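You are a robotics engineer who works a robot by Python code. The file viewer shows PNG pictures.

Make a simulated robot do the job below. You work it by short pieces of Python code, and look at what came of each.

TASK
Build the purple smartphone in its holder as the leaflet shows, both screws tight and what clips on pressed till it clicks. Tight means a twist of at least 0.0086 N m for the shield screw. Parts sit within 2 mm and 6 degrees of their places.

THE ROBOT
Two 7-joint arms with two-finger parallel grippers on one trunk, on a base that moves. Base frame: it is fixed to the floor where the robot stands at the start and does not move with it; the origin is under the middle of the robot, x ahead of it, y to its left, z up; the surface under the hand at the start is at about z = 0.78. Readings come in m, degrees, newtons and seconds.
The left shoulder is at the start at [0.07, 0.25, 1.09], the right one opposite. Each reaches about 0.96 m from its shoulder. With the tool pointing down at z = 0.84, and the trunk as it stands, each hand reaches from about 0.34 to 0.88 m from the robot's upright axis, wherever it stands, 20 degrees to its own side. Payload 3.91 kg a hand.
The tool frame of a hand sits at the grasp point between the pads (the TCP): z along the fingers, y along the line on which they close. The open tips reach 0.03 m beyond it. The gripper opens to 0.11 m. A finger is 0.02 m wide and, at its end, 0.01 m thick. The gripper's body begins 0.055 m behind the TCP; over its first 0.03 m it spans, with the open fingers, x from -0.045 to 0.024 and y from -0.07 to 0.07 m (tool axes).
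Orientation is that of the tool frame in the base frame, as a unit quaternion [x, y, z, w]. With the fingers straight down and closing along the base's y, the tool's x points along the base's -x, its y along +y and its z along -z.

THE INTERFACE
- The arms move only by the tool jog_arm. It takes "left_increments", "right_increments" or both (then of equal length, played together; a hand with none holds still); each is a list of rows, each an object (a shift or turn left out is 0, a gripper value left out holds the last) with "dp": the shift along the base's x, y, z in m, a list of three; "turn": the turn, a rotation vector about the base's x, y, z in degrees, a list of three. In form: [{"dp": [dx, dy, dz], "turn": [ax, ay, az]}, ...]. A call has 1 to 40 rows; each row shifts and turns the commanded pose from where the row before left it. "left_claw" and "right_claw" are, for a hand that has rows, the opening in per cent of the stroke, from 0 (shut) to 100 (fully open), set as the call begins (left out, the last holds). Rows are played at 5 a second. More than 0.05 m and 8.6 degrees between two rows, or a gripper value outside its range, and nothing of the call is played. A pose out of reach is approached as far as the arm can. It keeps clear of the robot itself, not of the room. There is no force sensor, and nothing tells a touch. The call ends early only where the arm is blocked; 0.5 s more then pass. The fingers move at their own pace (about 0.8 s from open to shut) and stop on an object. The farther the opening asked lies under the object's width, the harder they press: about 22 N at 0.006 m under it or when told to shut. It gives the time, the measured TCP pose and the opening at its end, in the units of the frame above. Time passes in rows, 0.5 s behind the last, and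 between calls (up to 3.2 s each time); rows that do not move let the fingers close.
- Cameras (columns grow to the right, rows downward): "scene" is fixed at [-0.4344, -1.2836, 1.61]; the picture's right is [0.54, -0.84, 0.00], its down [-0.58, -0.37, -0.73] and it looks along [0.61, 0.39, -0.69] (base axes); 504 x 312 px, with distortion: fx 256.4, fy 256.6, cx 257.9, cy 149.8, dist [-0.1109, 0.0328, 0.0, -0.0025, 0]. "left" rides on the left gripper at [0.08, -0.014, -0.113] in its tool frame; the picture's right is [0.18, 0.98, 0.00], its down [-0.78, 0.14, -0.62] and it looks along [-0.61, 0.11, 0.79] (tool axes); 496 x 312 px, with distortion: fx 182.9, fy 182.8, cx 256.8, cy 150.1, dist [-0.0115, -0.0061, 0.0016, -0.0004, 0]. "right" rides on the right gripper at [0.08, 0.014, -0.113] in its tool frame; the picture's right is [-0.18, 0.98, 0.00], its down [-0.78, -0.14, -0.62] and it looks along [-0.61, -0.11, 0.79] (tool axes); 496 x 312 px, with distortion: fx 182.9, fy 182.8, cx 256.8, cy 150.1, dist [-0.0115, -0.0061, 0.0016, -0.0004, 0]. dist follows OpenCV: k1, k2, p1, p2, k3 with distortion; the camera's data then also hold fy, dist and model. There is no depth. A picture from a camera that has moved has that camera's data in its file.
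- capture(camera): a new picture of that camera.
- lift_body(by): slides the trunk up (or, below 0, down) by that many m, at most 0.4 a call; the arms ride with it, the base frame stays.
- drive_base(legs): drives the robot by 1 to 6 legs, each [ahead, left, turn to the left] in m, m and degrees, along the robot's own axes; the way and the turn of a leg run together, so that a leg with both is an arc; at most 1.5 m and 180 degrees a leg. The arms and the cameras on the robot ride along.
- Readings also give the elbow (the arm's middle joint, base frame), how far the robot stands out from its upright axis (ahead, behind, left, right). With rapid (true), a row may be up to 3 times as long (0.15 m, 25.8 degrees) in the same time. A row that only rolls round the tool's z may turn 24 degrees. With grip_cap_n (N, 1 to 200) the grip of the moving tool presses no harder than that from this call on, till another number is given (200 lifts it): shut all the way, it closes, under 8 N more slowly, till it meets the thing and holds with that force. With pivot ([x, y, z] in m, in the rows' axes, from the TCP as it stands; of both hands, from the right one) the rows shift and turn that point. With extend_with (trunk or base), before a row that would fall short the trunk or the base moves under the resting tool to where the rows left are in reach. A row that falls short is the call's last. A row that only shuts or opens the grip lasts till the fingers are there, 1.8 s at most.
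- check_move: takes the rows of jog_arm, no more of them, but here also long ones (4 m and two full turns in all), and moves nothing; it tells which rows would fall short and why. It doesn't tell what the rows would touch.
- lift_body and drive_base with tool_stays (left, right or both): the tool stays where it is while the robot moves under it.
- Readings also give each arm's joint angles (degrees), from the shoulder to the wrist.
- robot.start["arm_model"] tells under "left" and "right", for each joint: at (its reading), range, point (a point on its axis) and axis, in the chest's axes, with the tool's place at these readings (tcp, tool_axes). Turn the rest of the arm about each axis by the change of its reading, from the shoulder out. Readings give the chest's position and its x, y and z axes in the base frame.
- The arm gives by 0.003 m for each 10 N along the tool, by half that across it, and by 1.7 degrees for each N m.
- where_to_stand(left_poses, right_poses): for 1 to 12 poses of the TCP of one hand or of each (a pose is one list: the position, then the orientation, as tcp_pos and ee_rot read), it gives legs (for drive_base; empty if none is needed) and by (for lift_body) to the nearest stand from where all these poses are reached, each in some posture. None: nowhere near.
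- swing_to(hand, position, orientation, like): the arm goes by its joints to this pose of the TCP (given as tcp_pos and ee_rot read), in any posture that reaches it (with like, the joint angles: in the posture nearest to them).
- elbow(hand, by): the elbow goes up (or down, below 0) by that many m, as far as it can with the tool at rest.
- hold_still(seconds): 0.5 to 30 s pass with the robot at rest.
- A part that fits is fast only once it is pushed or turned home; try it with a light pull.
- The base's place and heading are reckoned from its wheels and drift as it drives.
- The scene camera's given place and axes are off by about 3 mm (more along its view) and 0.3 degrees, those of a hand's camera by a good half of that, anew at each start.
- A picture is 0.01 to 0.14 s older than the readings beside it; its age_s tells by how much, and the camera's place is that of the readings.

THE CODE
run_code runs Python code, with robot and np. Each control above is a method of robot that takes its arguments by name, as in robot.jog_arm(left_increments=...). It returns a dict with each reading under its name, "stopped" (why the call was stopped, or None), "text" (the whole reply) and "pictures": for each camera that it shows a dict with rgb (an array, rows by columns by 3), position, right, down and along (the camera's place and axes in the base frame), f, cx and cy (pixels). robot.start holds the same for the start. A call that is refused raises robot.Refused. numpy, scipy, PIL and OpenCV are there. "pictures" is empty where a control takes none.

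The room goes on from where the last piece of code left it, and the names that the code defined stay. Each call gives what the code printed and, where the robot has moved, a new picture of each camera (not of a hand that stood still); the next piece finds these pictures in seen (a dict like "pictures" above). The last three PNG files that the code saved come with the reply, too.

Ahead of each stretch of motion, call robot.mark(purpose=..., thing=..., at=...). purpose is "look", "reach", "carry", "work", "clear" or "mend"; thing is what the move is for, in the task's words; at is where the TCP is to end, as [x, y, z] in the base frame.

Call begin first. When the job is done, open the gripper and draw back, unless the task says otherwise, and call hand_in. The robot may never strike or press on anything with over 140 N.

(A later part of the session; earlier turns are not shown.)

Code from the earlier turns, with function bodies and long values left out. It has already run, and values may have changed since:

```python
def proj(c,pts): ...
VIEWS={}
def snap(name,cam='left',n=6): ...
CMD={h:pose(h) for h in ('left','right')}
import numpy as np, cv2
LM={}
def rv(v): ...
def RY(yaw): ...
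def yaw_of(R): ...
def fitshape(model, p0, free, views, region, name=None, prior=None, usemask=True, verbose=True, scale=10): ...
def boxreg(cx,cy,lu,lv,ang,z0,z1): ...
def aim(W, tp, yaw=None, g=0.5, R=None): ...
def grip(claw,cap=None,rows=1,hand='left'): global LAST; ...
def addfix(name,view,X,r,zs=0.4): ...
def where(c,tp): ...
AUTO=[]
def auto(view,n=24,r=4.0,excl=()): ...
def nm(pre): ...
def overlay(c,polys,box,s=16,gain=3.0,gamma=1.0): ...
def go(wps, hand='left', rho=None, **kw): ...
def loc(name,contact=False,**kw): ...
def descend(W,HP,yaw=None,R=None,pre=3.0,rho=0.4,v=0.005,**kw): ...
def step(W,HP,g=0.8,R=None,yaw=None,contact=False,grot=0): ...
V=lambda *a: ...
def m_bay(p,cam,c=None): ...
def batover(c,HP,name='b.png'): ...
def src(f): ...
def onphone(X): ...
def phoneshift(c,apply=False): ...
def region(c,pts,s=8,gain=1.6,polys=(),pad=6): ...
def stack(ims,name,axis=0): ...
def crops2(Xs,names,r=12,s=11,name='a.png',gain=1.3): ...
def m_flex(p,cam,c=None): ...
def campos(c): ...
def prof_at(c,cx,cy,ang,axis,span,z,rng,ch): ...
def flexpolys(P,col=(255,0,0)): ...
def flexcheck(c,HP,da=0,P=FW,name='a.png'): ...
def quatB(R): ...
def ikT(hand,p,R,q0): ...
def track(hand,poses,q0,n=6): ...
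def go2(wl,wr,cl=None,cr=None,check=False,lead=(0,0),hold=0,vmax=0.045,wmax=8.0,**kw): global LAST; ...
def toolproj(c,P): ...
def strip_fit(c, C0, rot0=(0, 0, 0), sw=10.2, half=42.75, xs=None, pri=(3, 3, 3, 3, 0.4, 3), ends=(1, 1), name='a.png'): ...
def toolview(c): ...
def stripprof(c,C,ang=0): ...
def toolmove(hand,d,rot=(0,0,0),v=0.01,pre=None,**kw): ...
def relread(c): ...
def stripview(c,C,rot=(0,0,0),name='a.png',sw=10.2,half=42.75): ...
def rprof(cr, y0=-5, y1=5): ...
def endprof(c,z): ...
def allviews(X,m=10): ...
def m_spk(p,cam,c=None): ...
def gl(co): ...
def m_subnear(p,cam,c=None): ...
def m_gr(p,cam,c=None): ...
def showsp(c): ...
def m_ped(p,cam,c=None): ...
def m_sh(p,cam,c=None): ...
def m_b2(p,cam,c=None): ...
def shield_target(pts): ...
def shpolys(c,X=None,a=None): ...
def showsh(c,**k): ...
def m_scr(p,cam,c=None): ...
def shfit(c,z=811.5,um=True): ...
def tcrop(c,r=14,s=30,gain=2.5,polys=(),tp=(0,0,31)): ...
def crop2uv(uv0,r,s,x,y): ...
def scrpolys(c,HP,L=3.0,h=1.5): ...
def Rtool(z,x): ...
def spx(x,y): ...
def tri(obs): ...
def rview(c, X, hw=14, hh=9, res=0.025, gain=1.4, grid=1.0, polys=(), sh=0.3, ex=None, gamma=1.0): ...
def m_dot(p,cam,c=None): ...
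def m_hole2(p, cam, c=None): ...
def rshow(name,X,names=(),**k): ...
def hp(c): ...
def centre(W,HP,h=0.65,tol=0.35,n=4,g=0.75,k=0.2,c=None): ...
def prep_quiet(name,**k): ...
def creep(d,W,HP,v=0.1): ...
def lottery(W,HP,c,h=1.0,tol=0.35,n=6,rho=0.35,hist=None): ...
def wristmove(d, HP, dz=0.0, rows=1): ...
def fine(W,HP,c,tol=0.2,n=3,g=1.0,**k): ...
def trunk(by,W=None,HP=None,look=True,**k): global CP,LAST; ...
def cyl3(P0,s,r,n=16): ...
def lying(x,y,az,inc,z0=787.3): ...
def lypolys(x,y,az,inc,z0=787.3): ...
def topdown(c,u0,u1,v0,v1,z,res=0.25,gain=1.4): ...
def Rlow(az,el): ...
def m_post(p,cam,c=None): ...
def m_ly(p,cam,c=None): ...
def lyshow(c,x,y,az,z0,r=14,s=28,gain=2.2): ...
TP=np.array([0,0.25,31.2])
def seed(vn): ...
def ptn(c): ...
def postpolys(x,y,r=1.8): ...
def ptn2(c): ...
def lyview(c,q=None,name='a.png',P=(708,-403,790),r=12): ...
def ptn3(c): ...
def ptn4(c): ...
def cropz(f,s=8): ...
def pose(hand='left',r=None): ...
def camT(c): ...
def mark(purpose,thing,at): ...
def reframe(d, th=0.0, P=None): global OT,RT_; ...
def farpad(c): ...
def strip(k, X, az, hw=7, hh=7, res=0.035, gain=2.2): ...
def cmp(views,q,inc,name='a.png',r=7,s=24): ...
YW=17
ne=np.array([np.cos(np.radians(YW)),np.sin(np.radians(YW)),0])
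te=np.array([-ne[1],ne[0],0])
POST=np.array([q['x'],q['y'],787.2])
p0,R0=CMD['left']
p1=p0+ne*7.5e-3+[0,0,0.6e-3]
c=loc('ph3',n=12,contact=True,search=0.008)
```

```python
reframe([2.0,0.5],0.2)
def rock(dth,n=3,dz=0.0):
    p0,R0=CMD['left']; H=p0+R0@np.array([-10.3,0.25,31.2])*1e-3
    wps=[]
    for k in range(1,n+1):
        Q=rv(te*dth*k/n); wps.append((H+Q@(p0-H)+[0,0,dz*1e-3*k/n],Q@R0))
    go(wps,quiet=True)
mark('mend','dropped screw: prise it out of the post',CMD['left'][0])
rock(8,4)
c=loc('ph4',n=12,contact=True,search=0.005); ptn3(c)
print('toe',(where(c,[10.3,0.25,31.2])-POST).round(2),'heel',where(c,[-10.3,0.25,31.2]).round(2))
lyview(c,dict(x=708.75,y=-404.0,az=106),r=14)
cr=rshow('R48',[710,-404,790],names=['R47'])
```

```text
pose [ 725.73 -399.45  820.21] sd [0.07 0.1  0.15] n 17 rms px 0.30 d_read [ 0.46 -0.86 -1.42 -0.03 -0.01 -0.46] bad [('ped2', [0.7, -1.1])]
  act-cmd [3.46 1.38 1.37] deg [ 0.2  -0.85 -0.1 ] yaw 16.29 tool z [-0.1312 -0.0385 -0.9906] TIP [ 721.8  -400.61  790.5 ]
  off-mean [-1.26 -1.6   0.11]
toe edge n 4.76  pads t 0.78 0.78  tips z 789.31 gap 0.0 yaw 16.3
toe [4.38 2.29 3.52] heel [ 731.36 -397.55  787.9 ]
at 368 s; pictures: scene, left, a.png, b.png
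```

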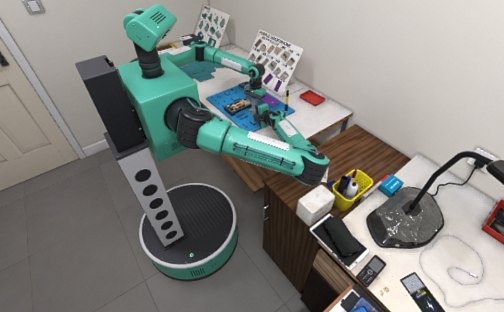

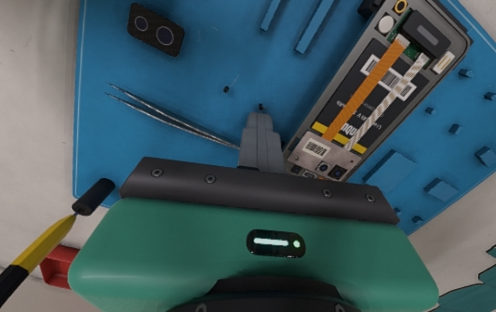

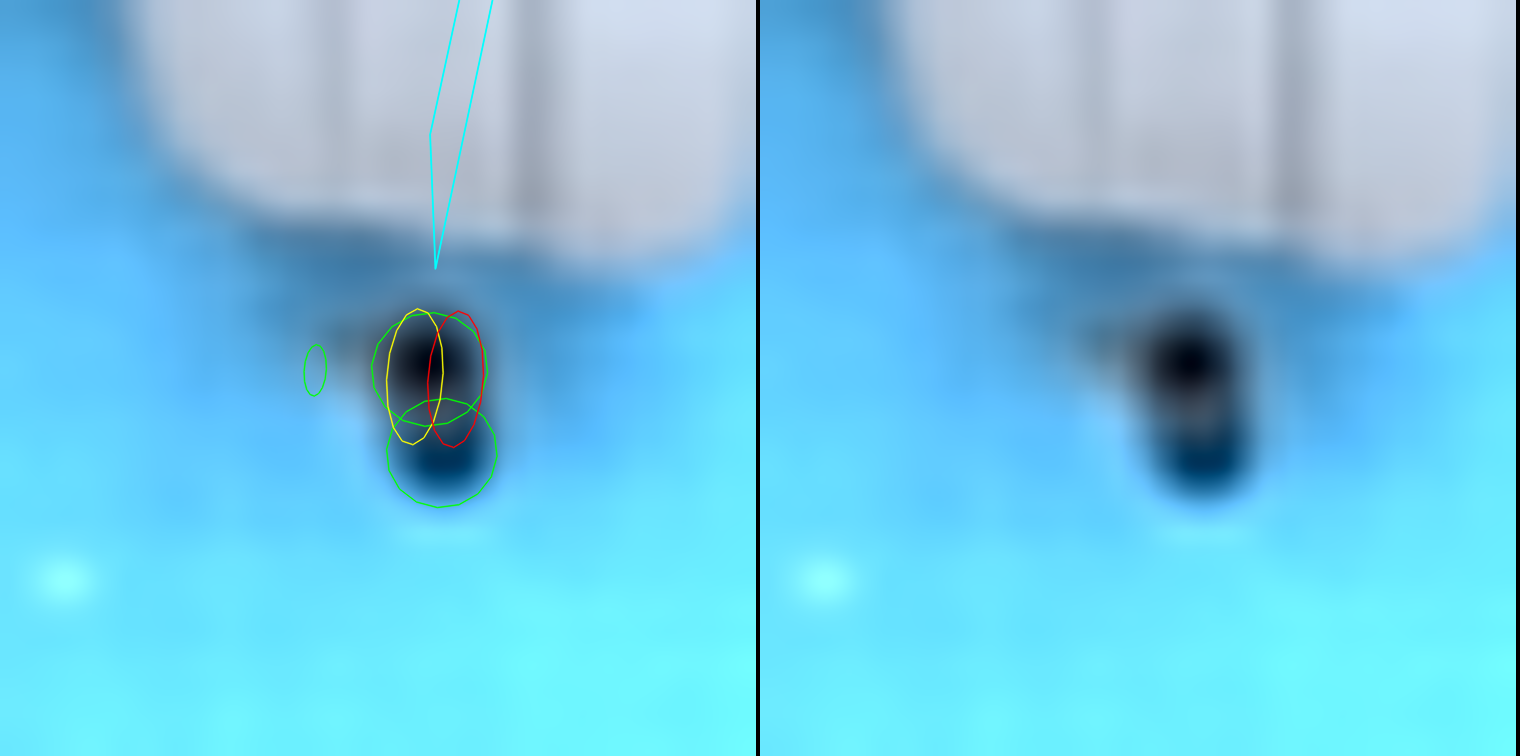

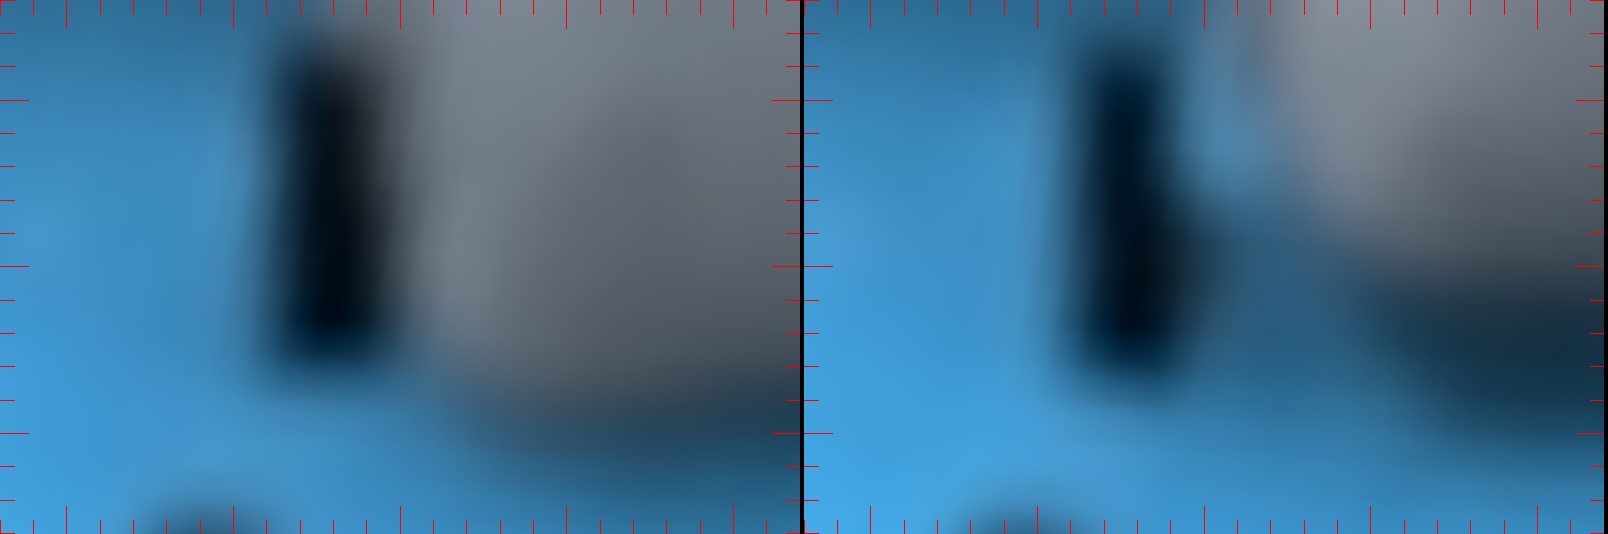

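```python
reframe([0.8,0.2],0.4)
TOE=np.array([10.3,0.25,31.2])
def ptn5(c):
    e=where(c,TOE)-POST; g=c['gap']*500; tz=c['R'][:,2]; print('toe n %.2f  t centre %.2f  z %.2f  lean to post %.1f'%(e@ne,e@te,e[2]+787.2,np.degrees(tz@ne)),'gap',c['gap'],'yaw %.1f'%yaw_of(c['R']),'off',c['off'].round(1))
W=POST+ne*2.9+te*0.4; W[2]=787.3
p1,R1=aim(W,TOE,R=RY(YW)); p1=p1+np.array([-1.3,-1.2,0])*0.5e-3
mark('mend','dropped screw: pinch its head again',p1)
p0,R0=CMD['left']; pm,Rm=aim(W+ne*1.8+[0,0,1.2],TOE,R=rv(te*2.5)@RY(YW))
go([(pm,Rm),(p1,R1,0.0015)],claw=5.5,quiet=True,wmax=3)
c=loc('ph5',n=12,contact=True)
q=fitshape(m_post,dict(x=707.4,y=-405.3,r=1.8,z=795.9),['x','y'],['ph5'],boxreg(706.8,-405.6,5,5,0,787,794)); ptn5(c)
cr=rshow('R49',[710,-404,790],names=['R48'])
```

```text
pose [ 719.7  -400.56  817.93] sd [0.06 0.08 0.13] n 20 rms px 0.29 d_read [ 0.26 -0.41 -0.74 -0.01  0.01  0.03] bad [('scrD', [0.4, 1.0]), ('ped2', [0.6, -1.1])]
  act-cmd [ 0.38  1.6  -0.57] deg [-0.11  0.17  0.82] yaw 17.82 tool z [-0.0029 -0.002  -1.    ] TIP [ 719.62 -400.62  787.93]
  off-mean [-0.88  0.01 -0.46]
x=707.33(0.11) y=-405.49(0.11) rms 5.6
toe n 2.83  t centre 1.25  z 786.76  lean to post -0.2 gap 0.006 yaw 17.8 off [-0.9  0.  -0.5]
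at 369 s; pictures: scene, left, b.png
```

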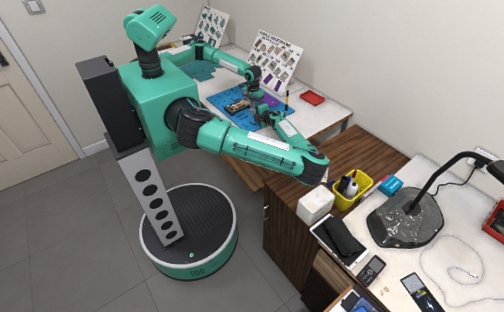

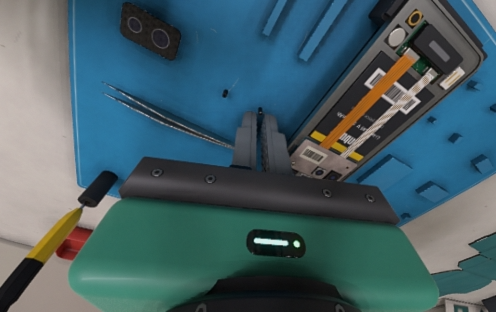

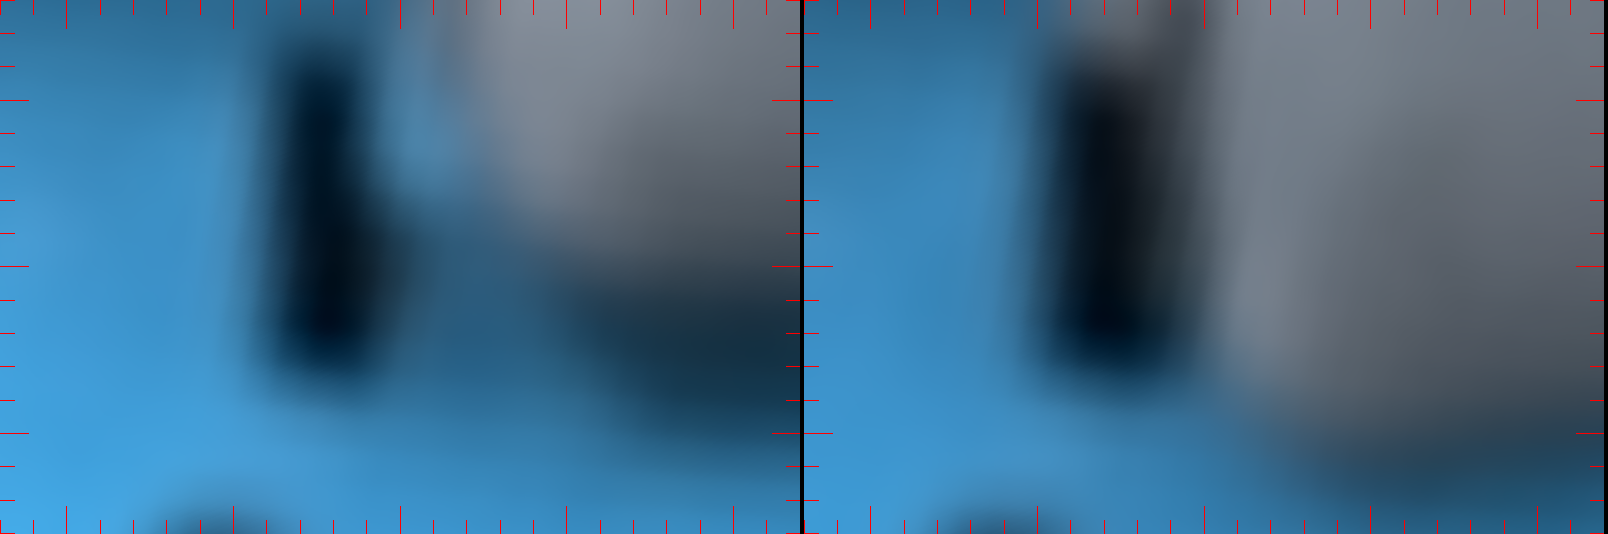

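```python
wristmove(-ne[:2]*0.85-te[:2]*0.75,TOE,dz=0.0)
c=prep_quiet(nm('s'),contact=True); ptn5(c)
```

```text
toe n 2.38  t centre -0.39  z 786.71  lean to post -0.2 gap 0.0061 yaw 17.8 off [-0.3 -0.9 -0.5]
at 370 s; pictures: scene
```

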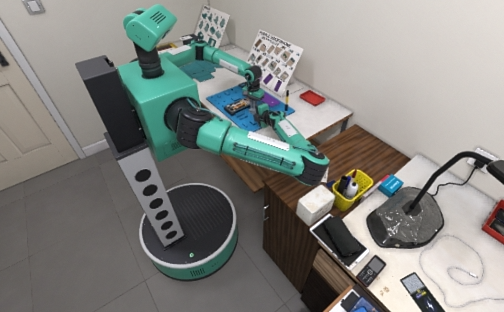

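```python
wristmove(-ne[:2]*0.35+te[:2]*0.7,TOE,dz=0.0)
c=prep_quiet(nm('s'),contact=True); ptn5(c)
if abs((where(c,TOE)-POST)@te-0.45)<0.6 and (where(c,TOE)-POST)@ne<2.5:
    grip(0,200); c=prep_quiet('ph6',contact=True); ptn5(c)
```

```text
toe n 2.28  t centre 0.21  z 786.86  lean to post -0.1 gap 0.0059 yaw 17.8 off [-0.2 -0.8 -0.4]
t=371.1 gap 0.0005 None
toe n 2.30  t centre 0.41  z 786.75  lean to post -0.4 gap 0.0005 yaw 17.9 off [-0.1 -0.4 -0.5]
at 371 s; pictures: scene, left
```

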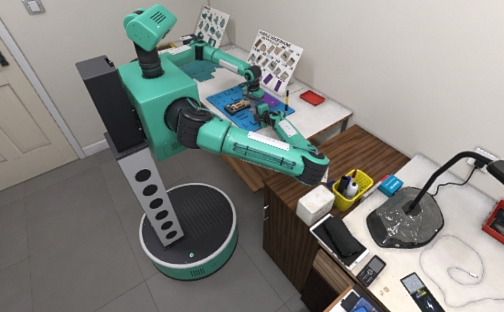

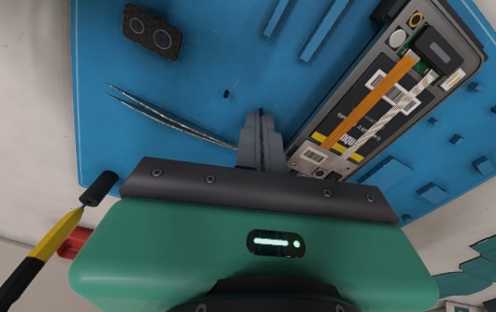

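```python
def lean(dth,piv,n=4,extra=np.zeros(3)):
    p0,R0=CMD['left']; H=np.array(piv)*1e-3; wps=[]
    for k in range(1,n+1):
        Q=rv(-te*dth*k/n); wps.append((H+Q@(p0-H)+extra*1e-3*k/n,Q@R0))
    return wps
p0,R0=CMD['left']
G_=POST+ne*2.3; G_[2]=789.0; F_=POST+ne*1.85; F_[2]=795.7
w1=lean(4,G_,n=2); CM=CMD['left']; CMD['left']=w1[-1]; w2=lean(11,F_,n=5); CMD['left']=CM
mark('mend','dropped screw: prise it out of the post',w2[-1][0])
go(w1+w2,quiet=True)
c=loc('ph7',n=12,contact=True,search=0.005); ptn5(c)
cr=rshow('R50',[710,-404,790],names=['R48'])
```

```text
pose [ 713.22 -403.25  819.57] sd [0.07 0.11 0.15] n 16 rms px 0.33 d_read [-0.25 -0.71 -0.99 -0.06  0.08  0.04] bad [('Aphone7', [-0.3, 0.8]), ('Aphone8', [0.3, 0.7])]
  act-cmd [-0.03 -0.   -0.26] deg [ 0.2   0.18 -0.07] yaw 17.80 tool z [ 0.2395  0.0712 -0.9683] TIP [ 720.41 -401.11  790.52]
  off-mean [-0.12 -0.42 -0.78]
toe n 4.07  t centre 0.56  z 786.78  lean to post 14.3 gap 0.0004 yaw 17.8 off [-0.1 -0.4 -0.8]
at 373 s; pictures: scene, left, b.png
```

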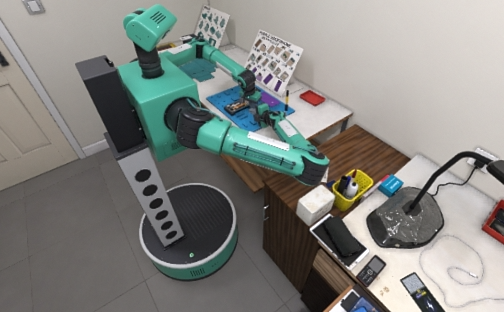

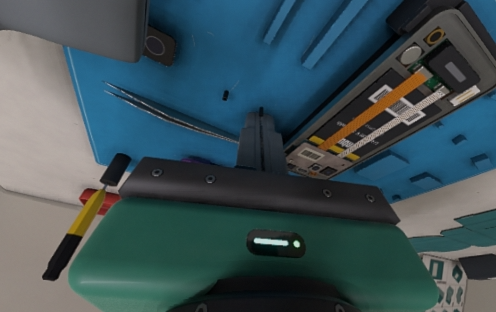

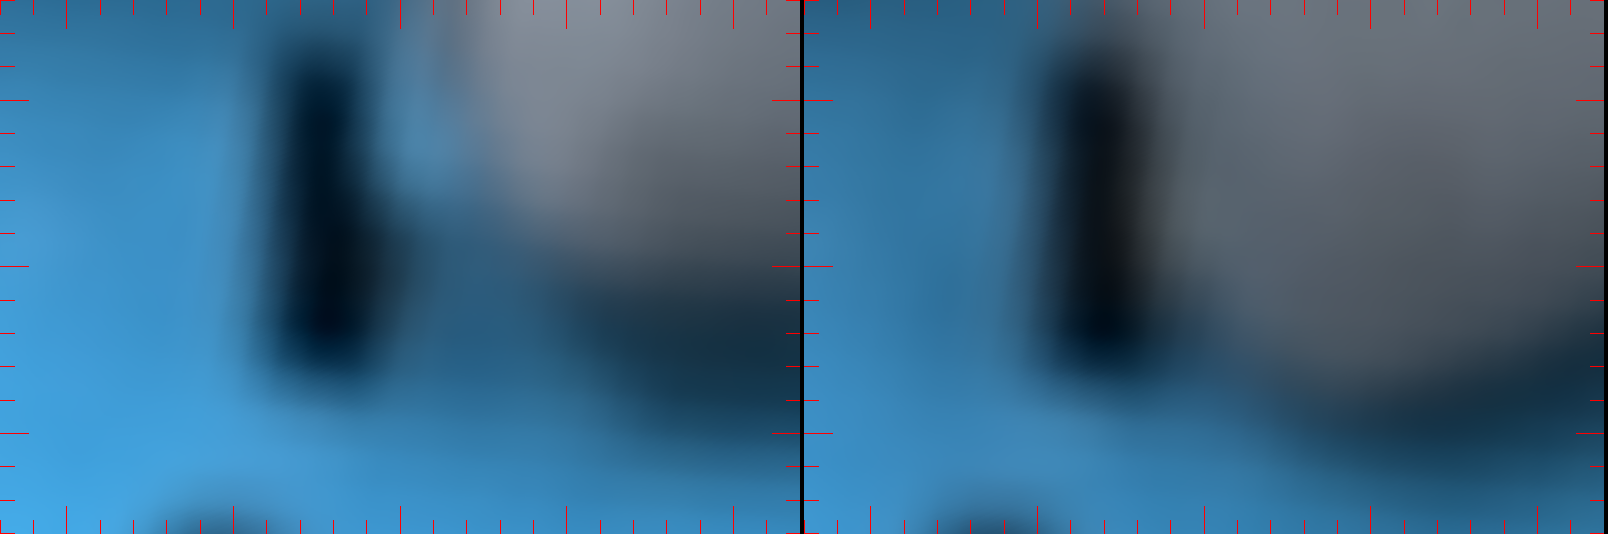

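```python
c=loc('ph7b',n=24,contact=True)
ims=[]
for k in ('ph6','ph7b'):
    c_=VIEWS[k]; uv=proj(c_,np.array([708.5,-404,790])*1e-3).round().astype(int); r=10; box=(uv[0]-r,uv[1]-r,uv[0]+r,uv[1]+r)
    pol=lypolys(708.75,-404.0,106,15,787.0)+postpolys(*POST[:2])
    ims.append(np.concatenate([overlay(c_,pol,box,s=30,gain=2.4,gamma=0.9),overlay(c_,[],box,s=30,gain=2.4,gamma=0.9)],1))
stack(ims,'a.png')
```

```text
pose [ 713.22 -403.25  819.57] sd [0.07 0.11 0.15] n 16 rms px 0.33 d_read [-0.25 -0.71 -0.99 -0.06  0.08  0.04] bad [('Aphone7', [-0.3, 0.8]), ('Aphone8', [0.3, 0.7])]
  act-cmd [0. 0. 0.] deg [-0. -0.  0.] yaw 17.80 tool z [ 0.2396  0.0711 -0.9683] TIP [ 720.41 -401.11  790.52]
  off-mean [-0.12 -0.42 -0.78]
at 373 s; pictures: a.png
```

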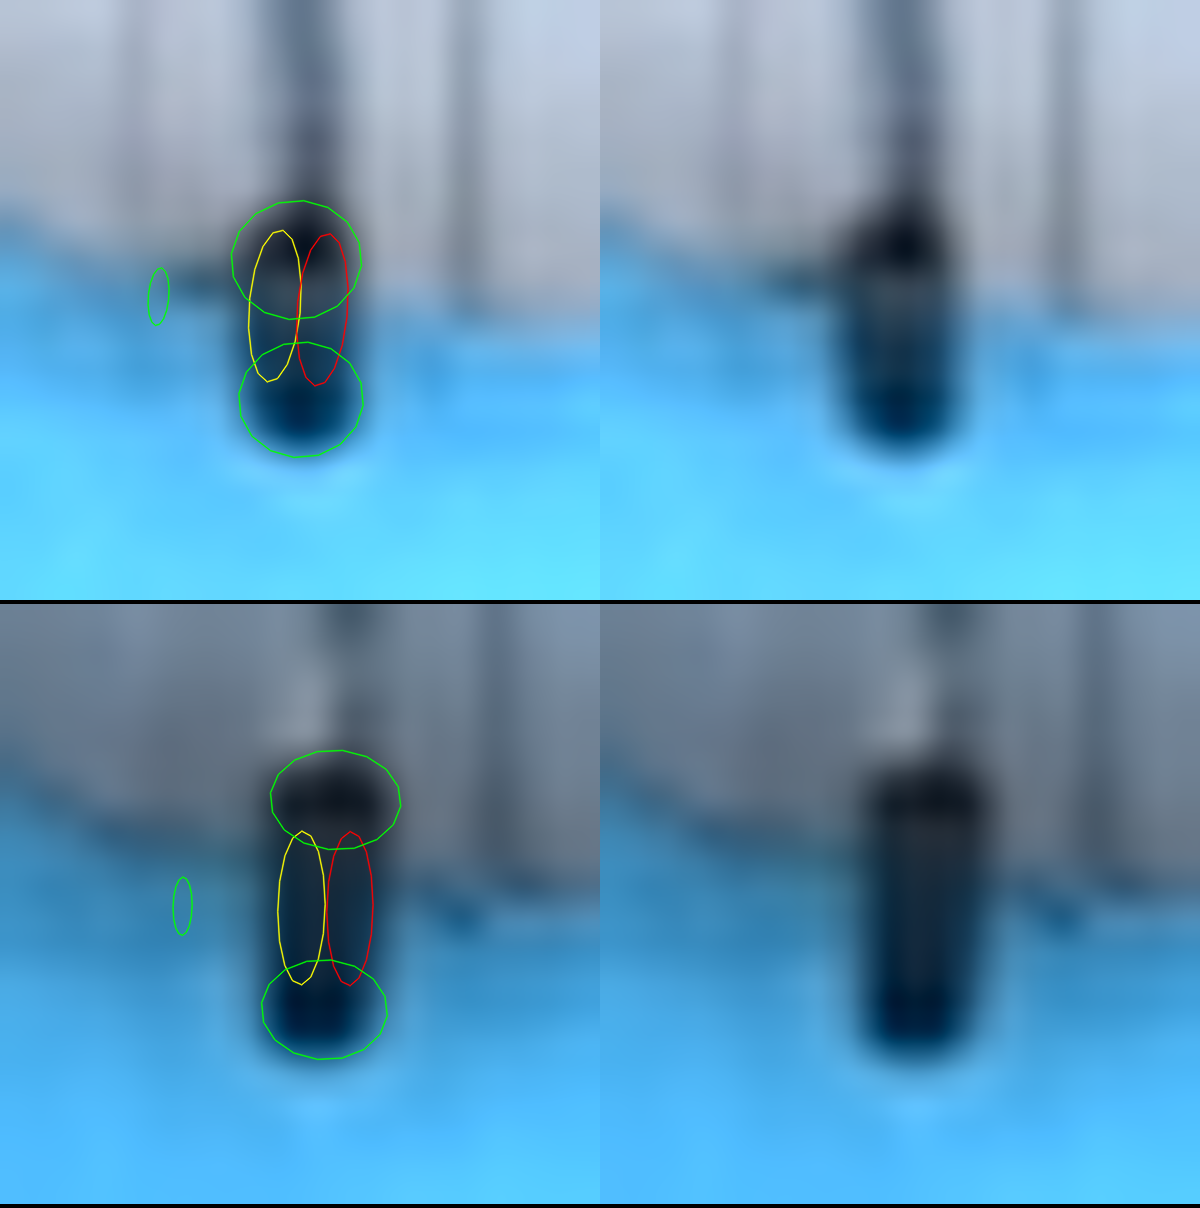

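```python
pr,Rr_=pose('right'); print('left cam',c['position']*1e3,'right tcp',pr*1e3,'tip',(pr+Rr_[:,2]*0.031)*1e3)
p0,R0=CMD['left']
for d in (0,9):
    Q=rv(-te*d); print(d,(F_+Q@(c['position']*1e3-F_)).round(0))
cr=snap('R50b','right',n=6)
stack([cv2.resize(np.clip(cr['f32']*1.3,0,255).astype(np.uint8),None,fx=3,fy=3,interpolation=cv2.INTER_CUBIC)],'a.png')
```

```text
left cam [ 616.46581596 -450.51588292  910.86848789] right tcp [ 643.398304   -499.99420642  863.3       ] tip [ 644.1341929  -470.09262199  855.15422096]
0 [ 616. -451.  911.]
9 [ 600. -455.  894.]
at 373 s; pictures: a.png
```

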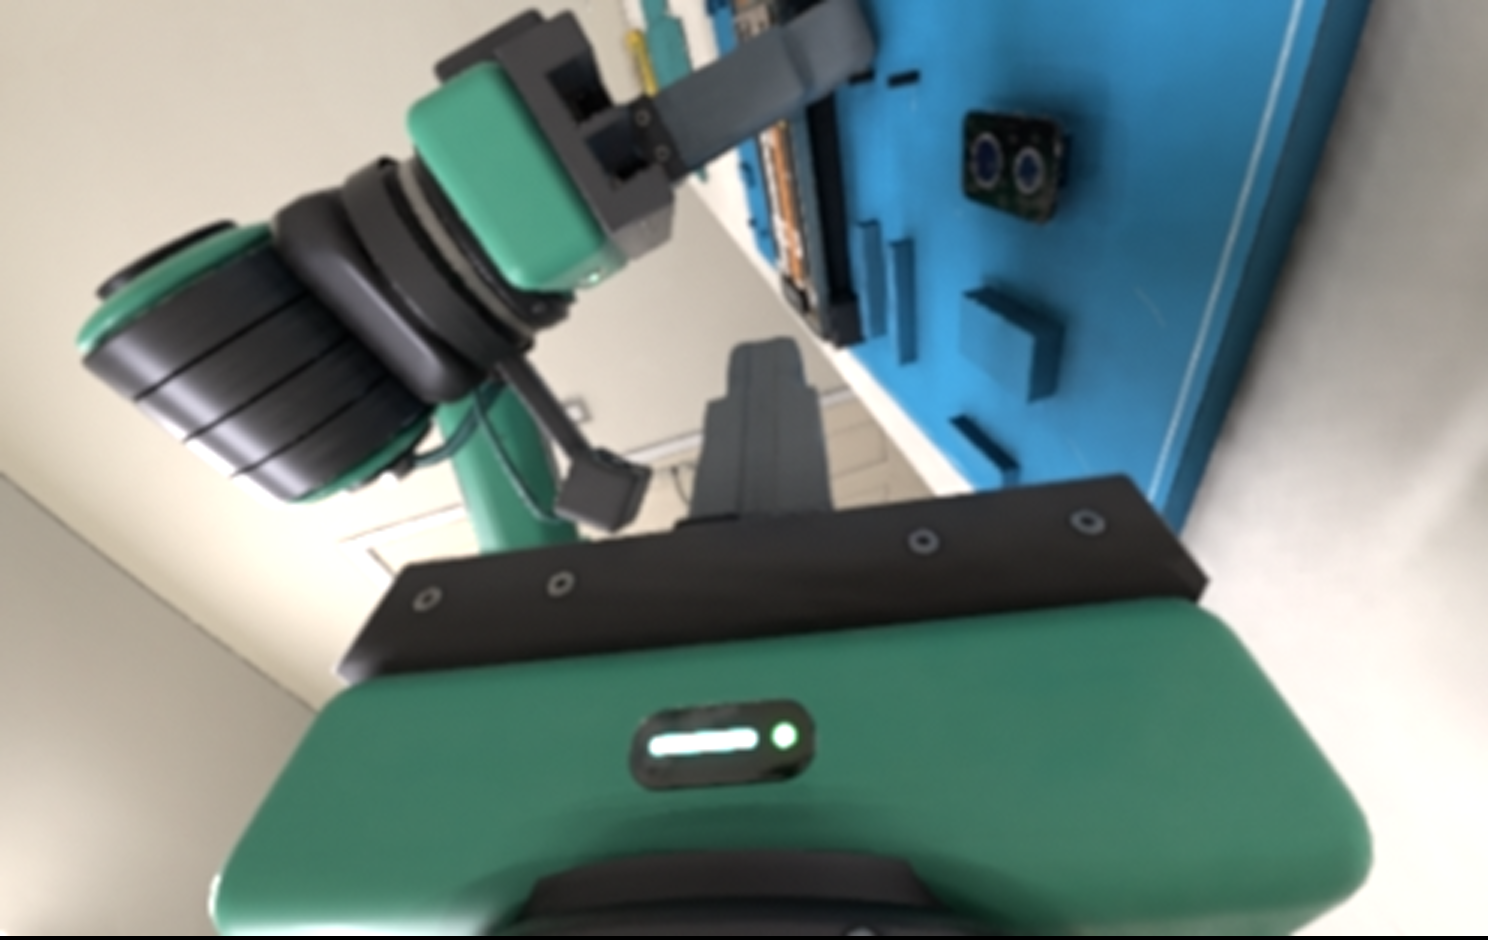

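```python
w2=lean(8,F_,n=4)
go(w2,quiet=True)
c=loc('ph8',n=16,contact=True,search=0.005); ptn5(c)
cr=rshow('R51',[710,-404,790],names=['R50'])
c_=c; uv=proj(c_,np.array([708.5,-404,790])*1e-3).round().astype(int); r=10; box=(uv[0]-r,uv[1]-r,uv[0]+r,uv[1]+r)
stack([np.concatenate([overlay(c_,pol,box,s=30,gain=2.6,gamma=0.9),overlay(c_,[],box,s=30,gain=2.6,gamma=0.9)],1)],'a.png')
```

```text
pose [ 710.06 -404.71  820.19] sd [0.07 0.11 0.13] n 15 rms px 0.56 d_read [ 1.31  0.1  -1.14 -0.1   0.03  0.06] bad [('scrD', [0.1, 1.5]), ('ped2', [0.6, -0.9]), ('Aphone6', [-0.1, -0.8]), ('Aphone7', [-0.5, 1.0]), ('Aphone8', [0.1, 1.1])]
  act-cmd [ 0.06 -0.48  0.24] deg [ 0.12 -0.02  0.06] yaw 17.85 tool z [ 0.3664  0.1121 -0.9237] TIP [ 721.05 -401.35  792.48]
  off-mean [-0.06 -0.9  -0.54]
toe n 5.24  t centre 0.15  z 787.42  lean to post 22.0 gap 0.0001 yaw 17.9 off [-0.1 -0.9 -0.5]
at 374 s; pictures: scene, left, b.png, a.png
```

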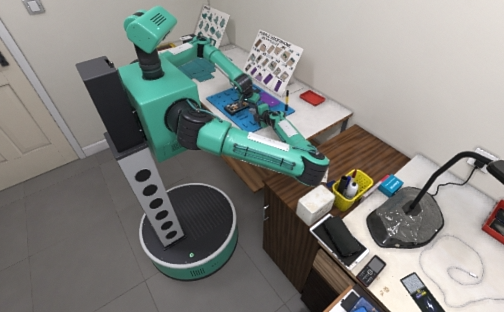

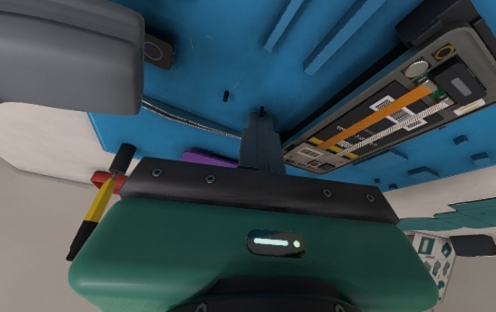

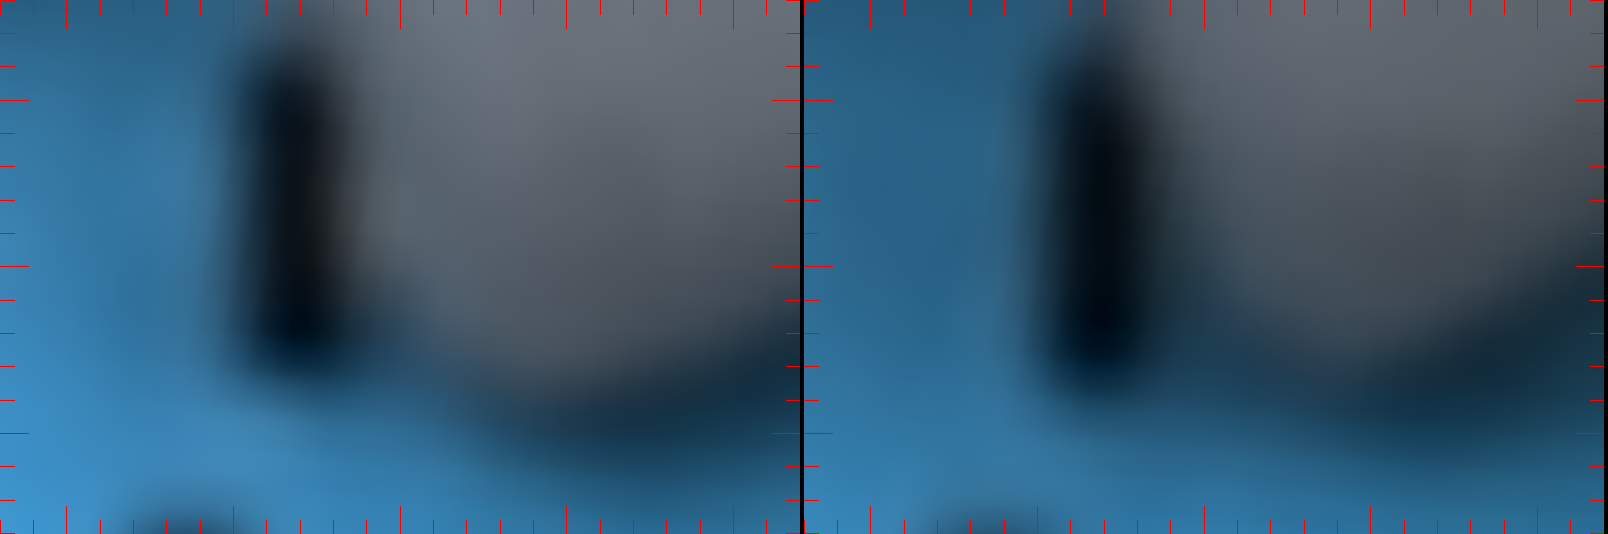

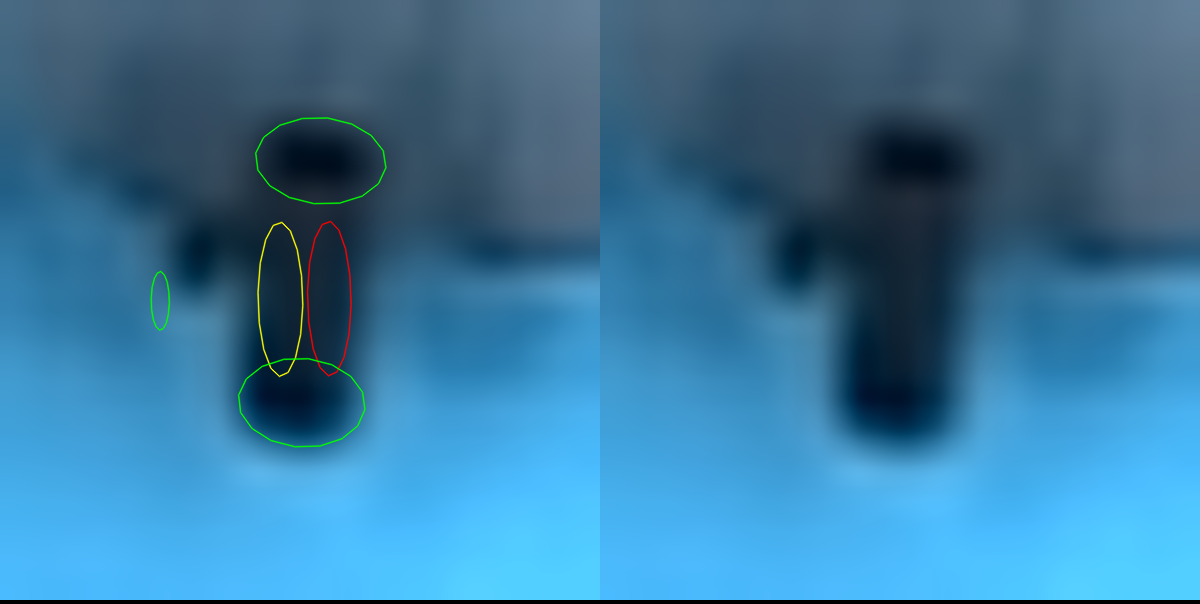

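```python
p0,R0=CMD['left']
W=POST+ne*9.5+te*0.4; W[2]=792.0
p1,R1=aim(W,TOE,R=RY(YW))
pa=p0+ne*2.5e-3+[0,0,0.8e-3]
mark('mend','dropped screw: draw back to see it',p1)
go([(pa,None,0.003),(p1,R1)],quiet=True,claw=5.5)
c=loc('ph9',n=16); ptn5(c); lyview(c,dict(x=708.75,y=-404.0,az=106),r=14)
cr=rshow('R52',[710,-404,790],names=['R48'])
```

```text
pose [ 725.65 -399.55  823.38] sd [0.07 0.1  0.15] n 15 rms px 0.25 d_read [ 0.12 -0.66 -1.71 -0.07 -0.03 -0.05] bad [('ped2', [0.7, -0.9])]
  act-cmd [-0.64  0.08  0.18] deg [-0.08  0.31 -0.14] yaw 16.86 tool z [-0.0053 -0.0014 -1.    ] TIP [ 725.49 -399.59  793.38]
  off-mean [-0.7  -0.82 -0.36]
toe n 8.74  t centre 0.70  z 792.24  lean to post -0.3 gap 0.0061 yaw 16.9 off [-0.7 -0.8 -0.4]
at 375 s; pictures: scene, left, a.png, b.png
```

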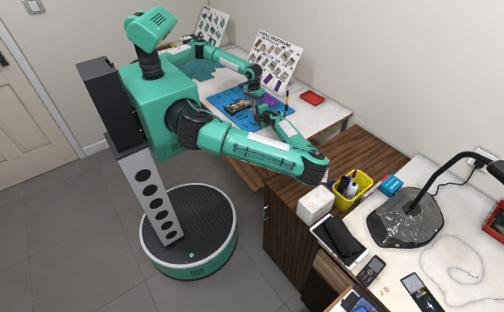

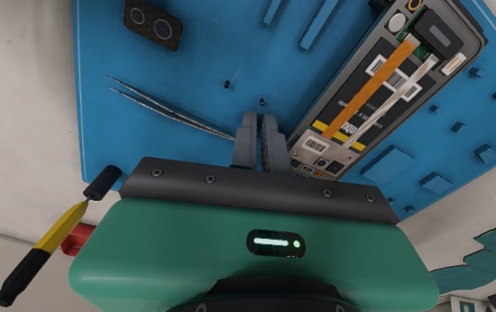

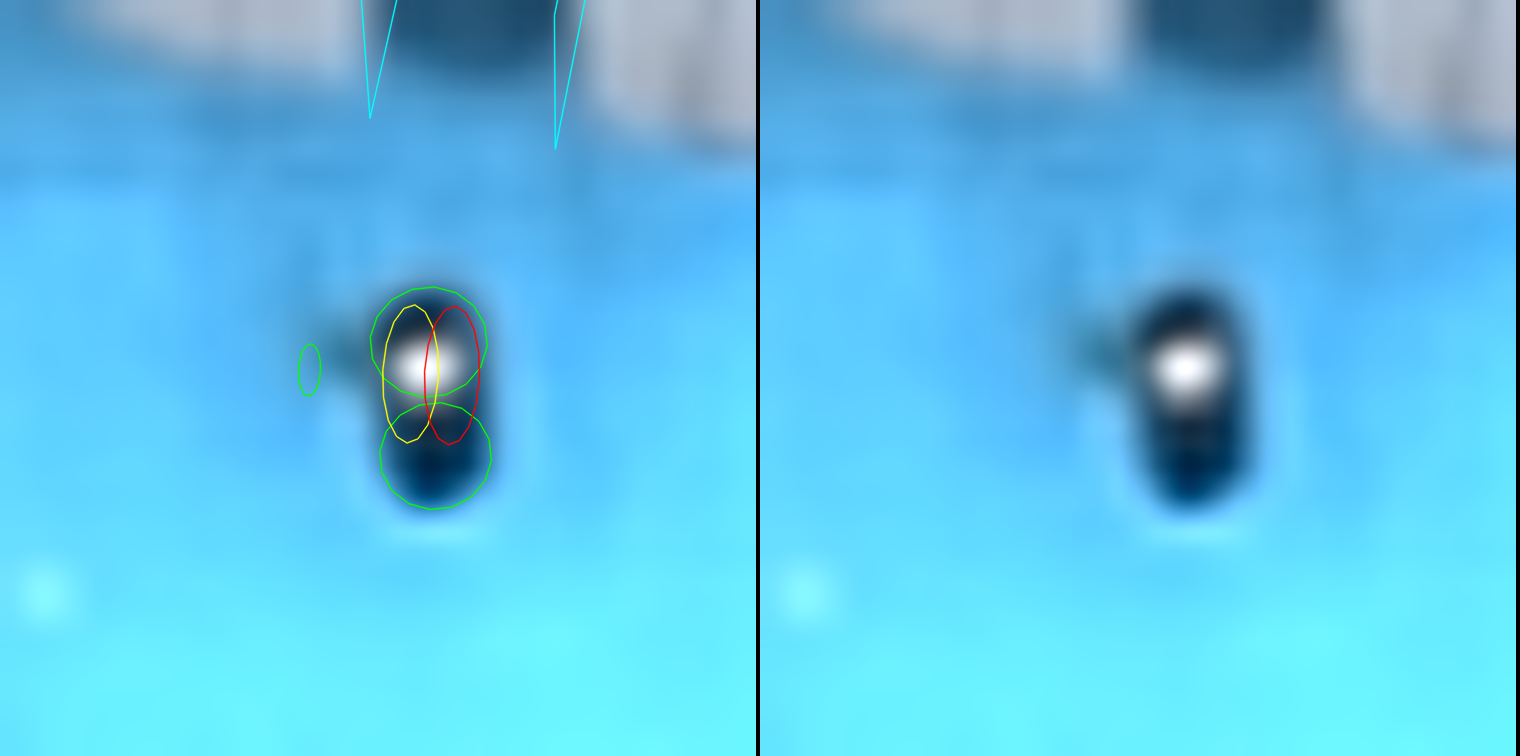

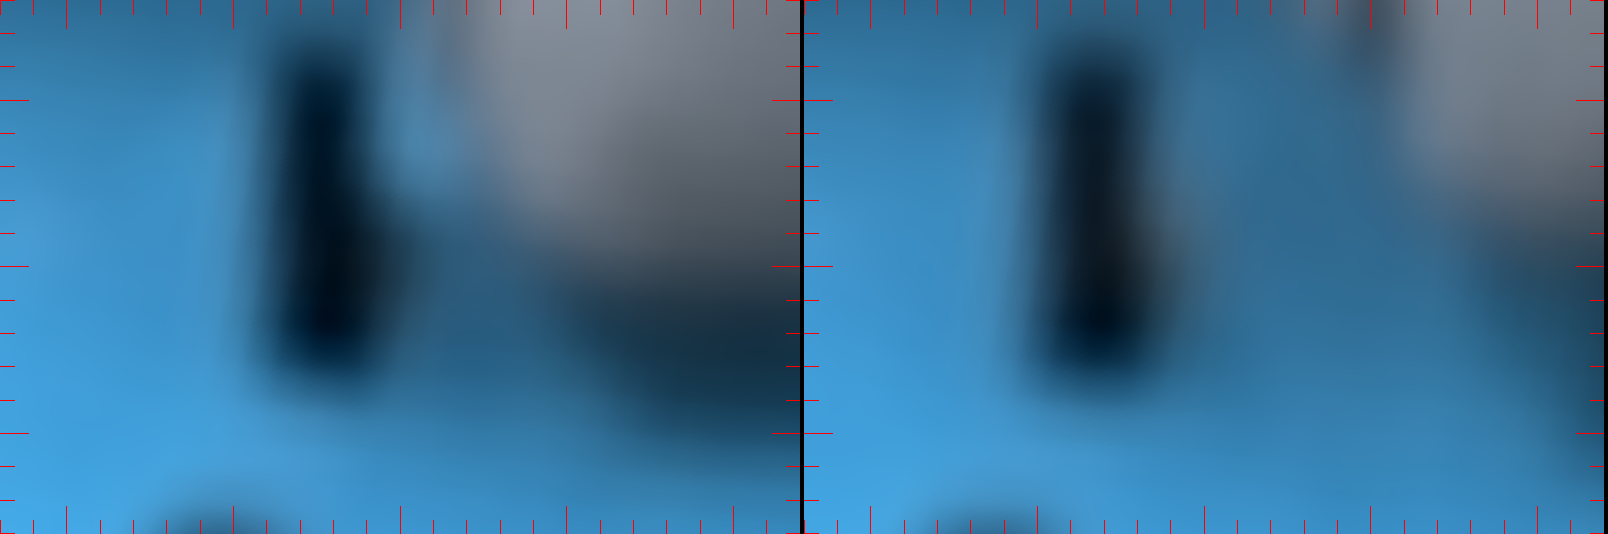

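```python
YW=106
sn=np.array([np.cos(np.radians(YW)),np.sin(np.radians(YW)),0]); an=np.array([sn[1],-sn[0],0])
def ptn6(c):
    e=where(c,TOE)-POST; print('toe s %.2f  centre a %.2f  z %.2f'%(e@sn,e@an,e[2]+787.2),'gap',c['gap'],'yaw %.1f'%yaw_of(c['R']),'tz',c['R'][:,2].round(4)[:2],'off',c['off'].round(1))
p0,R0=CMD['left']
W=POST+sn*2.9+an*1.6; W[2]=798.0
p1,R1=aim(W,TOE,R=RY(YW))
mark('mend','dropped screw: pinch its shank and wiggle it out',p1)
go([(p0+[0,0,0.007],RY(25),0.008),(p1,R1,0.01)],quiet=True,claw=7.0)
c=loc('wg1',n=16)
q=fitshape(m_post,dict(x=707.3,y=-405.2,r=1.8,z=795.9),['x','y'],['wg1'],boxreg(706.5,-405.8,5,4,0,787,793)); POST=np.array([q['x'],q['y'],787.2]); ptn6(c)
lyview(c,dict(x=POST[0]+1.3,y=POST[1]+1.45,az=106),r=14)
```

```text
pose [ 705.64 -391.84  830.74] sd [0.28 0.15 0.49] n 6 rms px 0.51 d_read [-0.03 -0.89 -0.97  0.   -0.    0.04] bad [('Afped2', [-0.9, -1.2])]
  act-cmd [0.1  0.52 1.54] deg [0.25 0.2  0.37] yaw 106.37 tool z [-0.0036  0.0043 -1.    ] TIP [ 705.53 -391.71  800.75]
  off-mean [-0.53 -0.3   1.29]
x=707.45(0.06) y=-404.90(0.07) rms 2.4
toe s 2.91  centre a 1.61  z 799.49 gap 0.0082 yaw 106.4 tz [-0.0036  0.0043] off [-0.5 -0.3  1.3]
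at 378 s; pictures: scene, left, a.png
```

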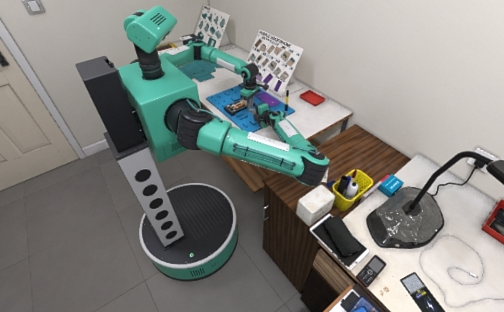

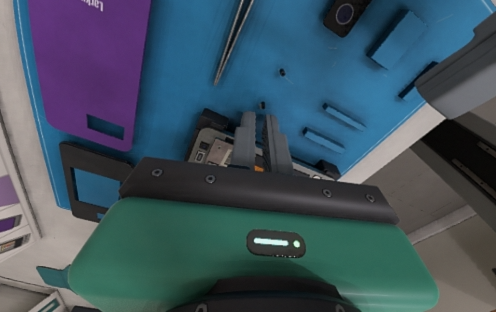

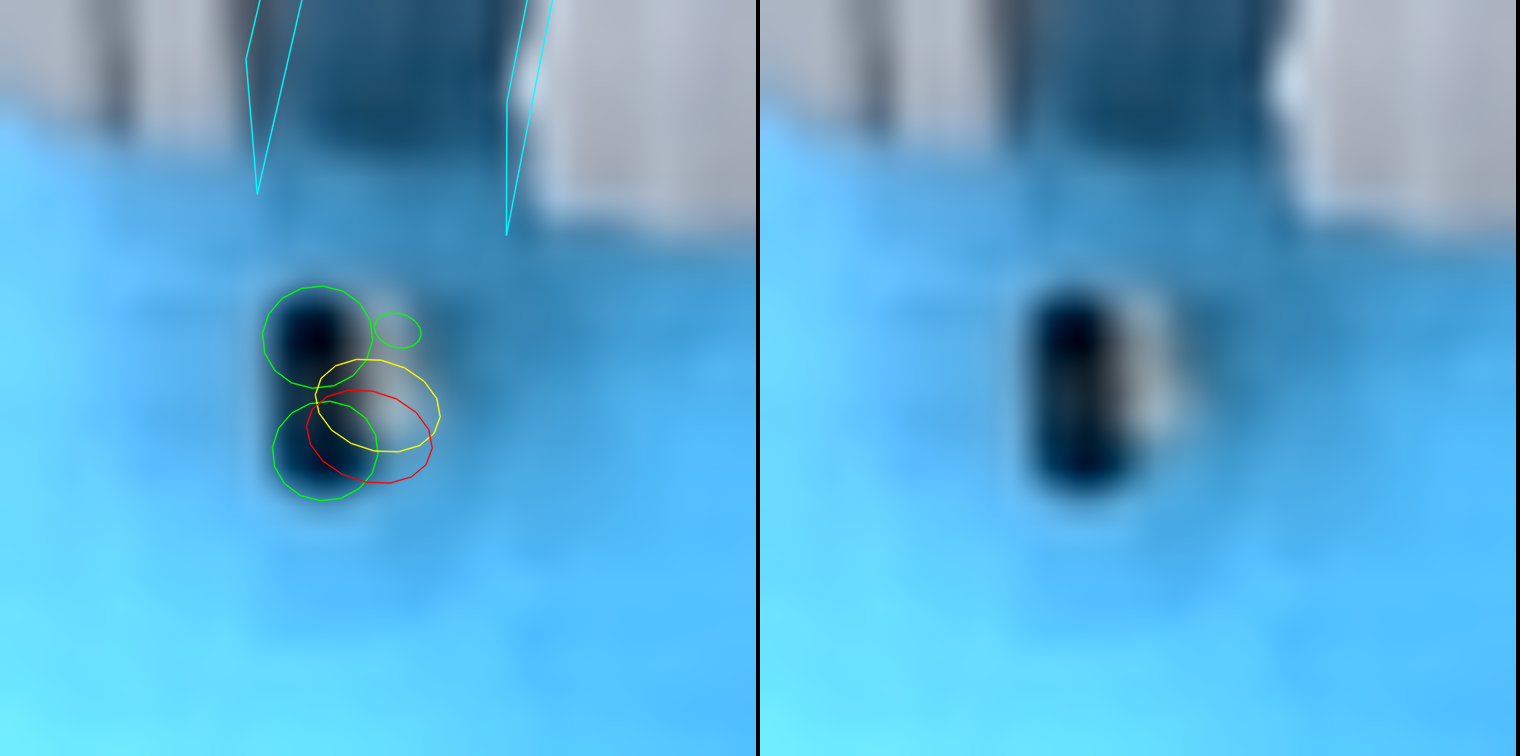

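```python
auto('wg1',excl=('batt','flex','spk','shped','shield'))
addfix('Apost2','wg1',[706.6,-437.0,792],3.5,zs=1.0); LM['Apost2']['sig']=0.1; AUTO.append('Apost2'); VIEWS['wg1']['obs'].pop('Apost2',None)
W=POST+sn*2.55+an*1.3; W[2]=788.0
c=descend(W,TOE,R=RY(YW),rho=0.4,pre=4)
q=fitshape(m_post,dict(x=707.3,y=-405.0,r=1.8,z=795.9),['x','y'],[list(VIEWS)[-1]],boxreg(706.7,-405.6,5,4,0,787,793)); ptn6(c)
```

```text
auto {'cover': 5, 'fped': 5, 'phone': 3, 'deco': 5}
pose [ 706.77 -392.21  820.75] sd [0.09 0.07 0.12] n 19 rms px 0.30 d_read [-0.19 -1.16 -0.5   0.04  0.04  0.15] bad []
  act-cmd [ 1.35 -0.01  1.52] deg [ 0.13  0.15 -0.  ] yaw 106.18 tool z [-0.0044  0.0044 -1.    ] TIP [ 706.64 -392.07  790.75]
  off-mean [ 1.2  -0.06  2.04]
   -> point [ 709.26 -402.03  789.49] err [1.27 0.06 1.49] in tool [ 0.28 -1.23 -1.5 ] gap 0.0082
x=707.44(0.05) y=-404.88(0.05) rms 1.7
toe s 2.26  centre a 2.54  z 789.49 gap 0.0082 yaw 106.2 tz [-0.0044  0.0044] off [ 1.2 -0.1  2. ]
at 379 s; pictures: scene, left
```

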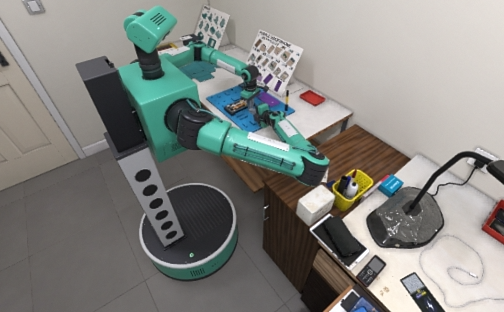

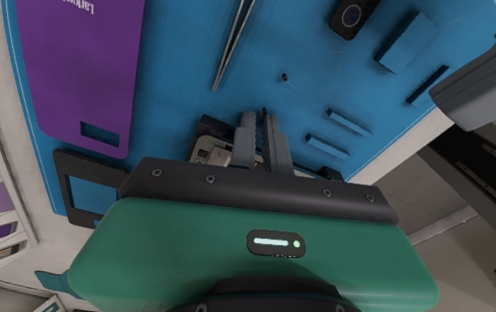

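```python
W=POST+sn*2.2+an*1.7; W[2]=786.9
c=step(W,TOE,g=0.7,contact=True); ptn6(c)
cr=rshow('R53',[710,-404,790],names=['R52'])
```

```text
pose [ 706.85 -392.08  818.13] sd [0.08 0.07 0.11] n 19 rms px 0.27 d_read [ 0.83 -0.11 -0.74  0.04  0.07  0.08] bad [('ped1', [0.7, -0.7]), ('Afped5', [0.9, 0.2])]
  act-cmd [ 0.64  0.33 -0.02] deg [0.03 0.05 0.03] yaw 106.21 tool z [-0.0054  0.0049 -1.    ] TIP [ 706.69 -391.93  788.13]
  off-mean [1.83 0.26 2.02]
   -> point [ 709.32 -401.89  786.87] err [ 0.85  0.43 -0.03] gap 0.0081
toe s 2.38  centre a 2.63  z 786.87 gap 0.0081 yaw 106.2 tz [-0.0054  0.0049] off [1.8 0.3 2. ]
at 380 s; pictures: scene, b.png
```

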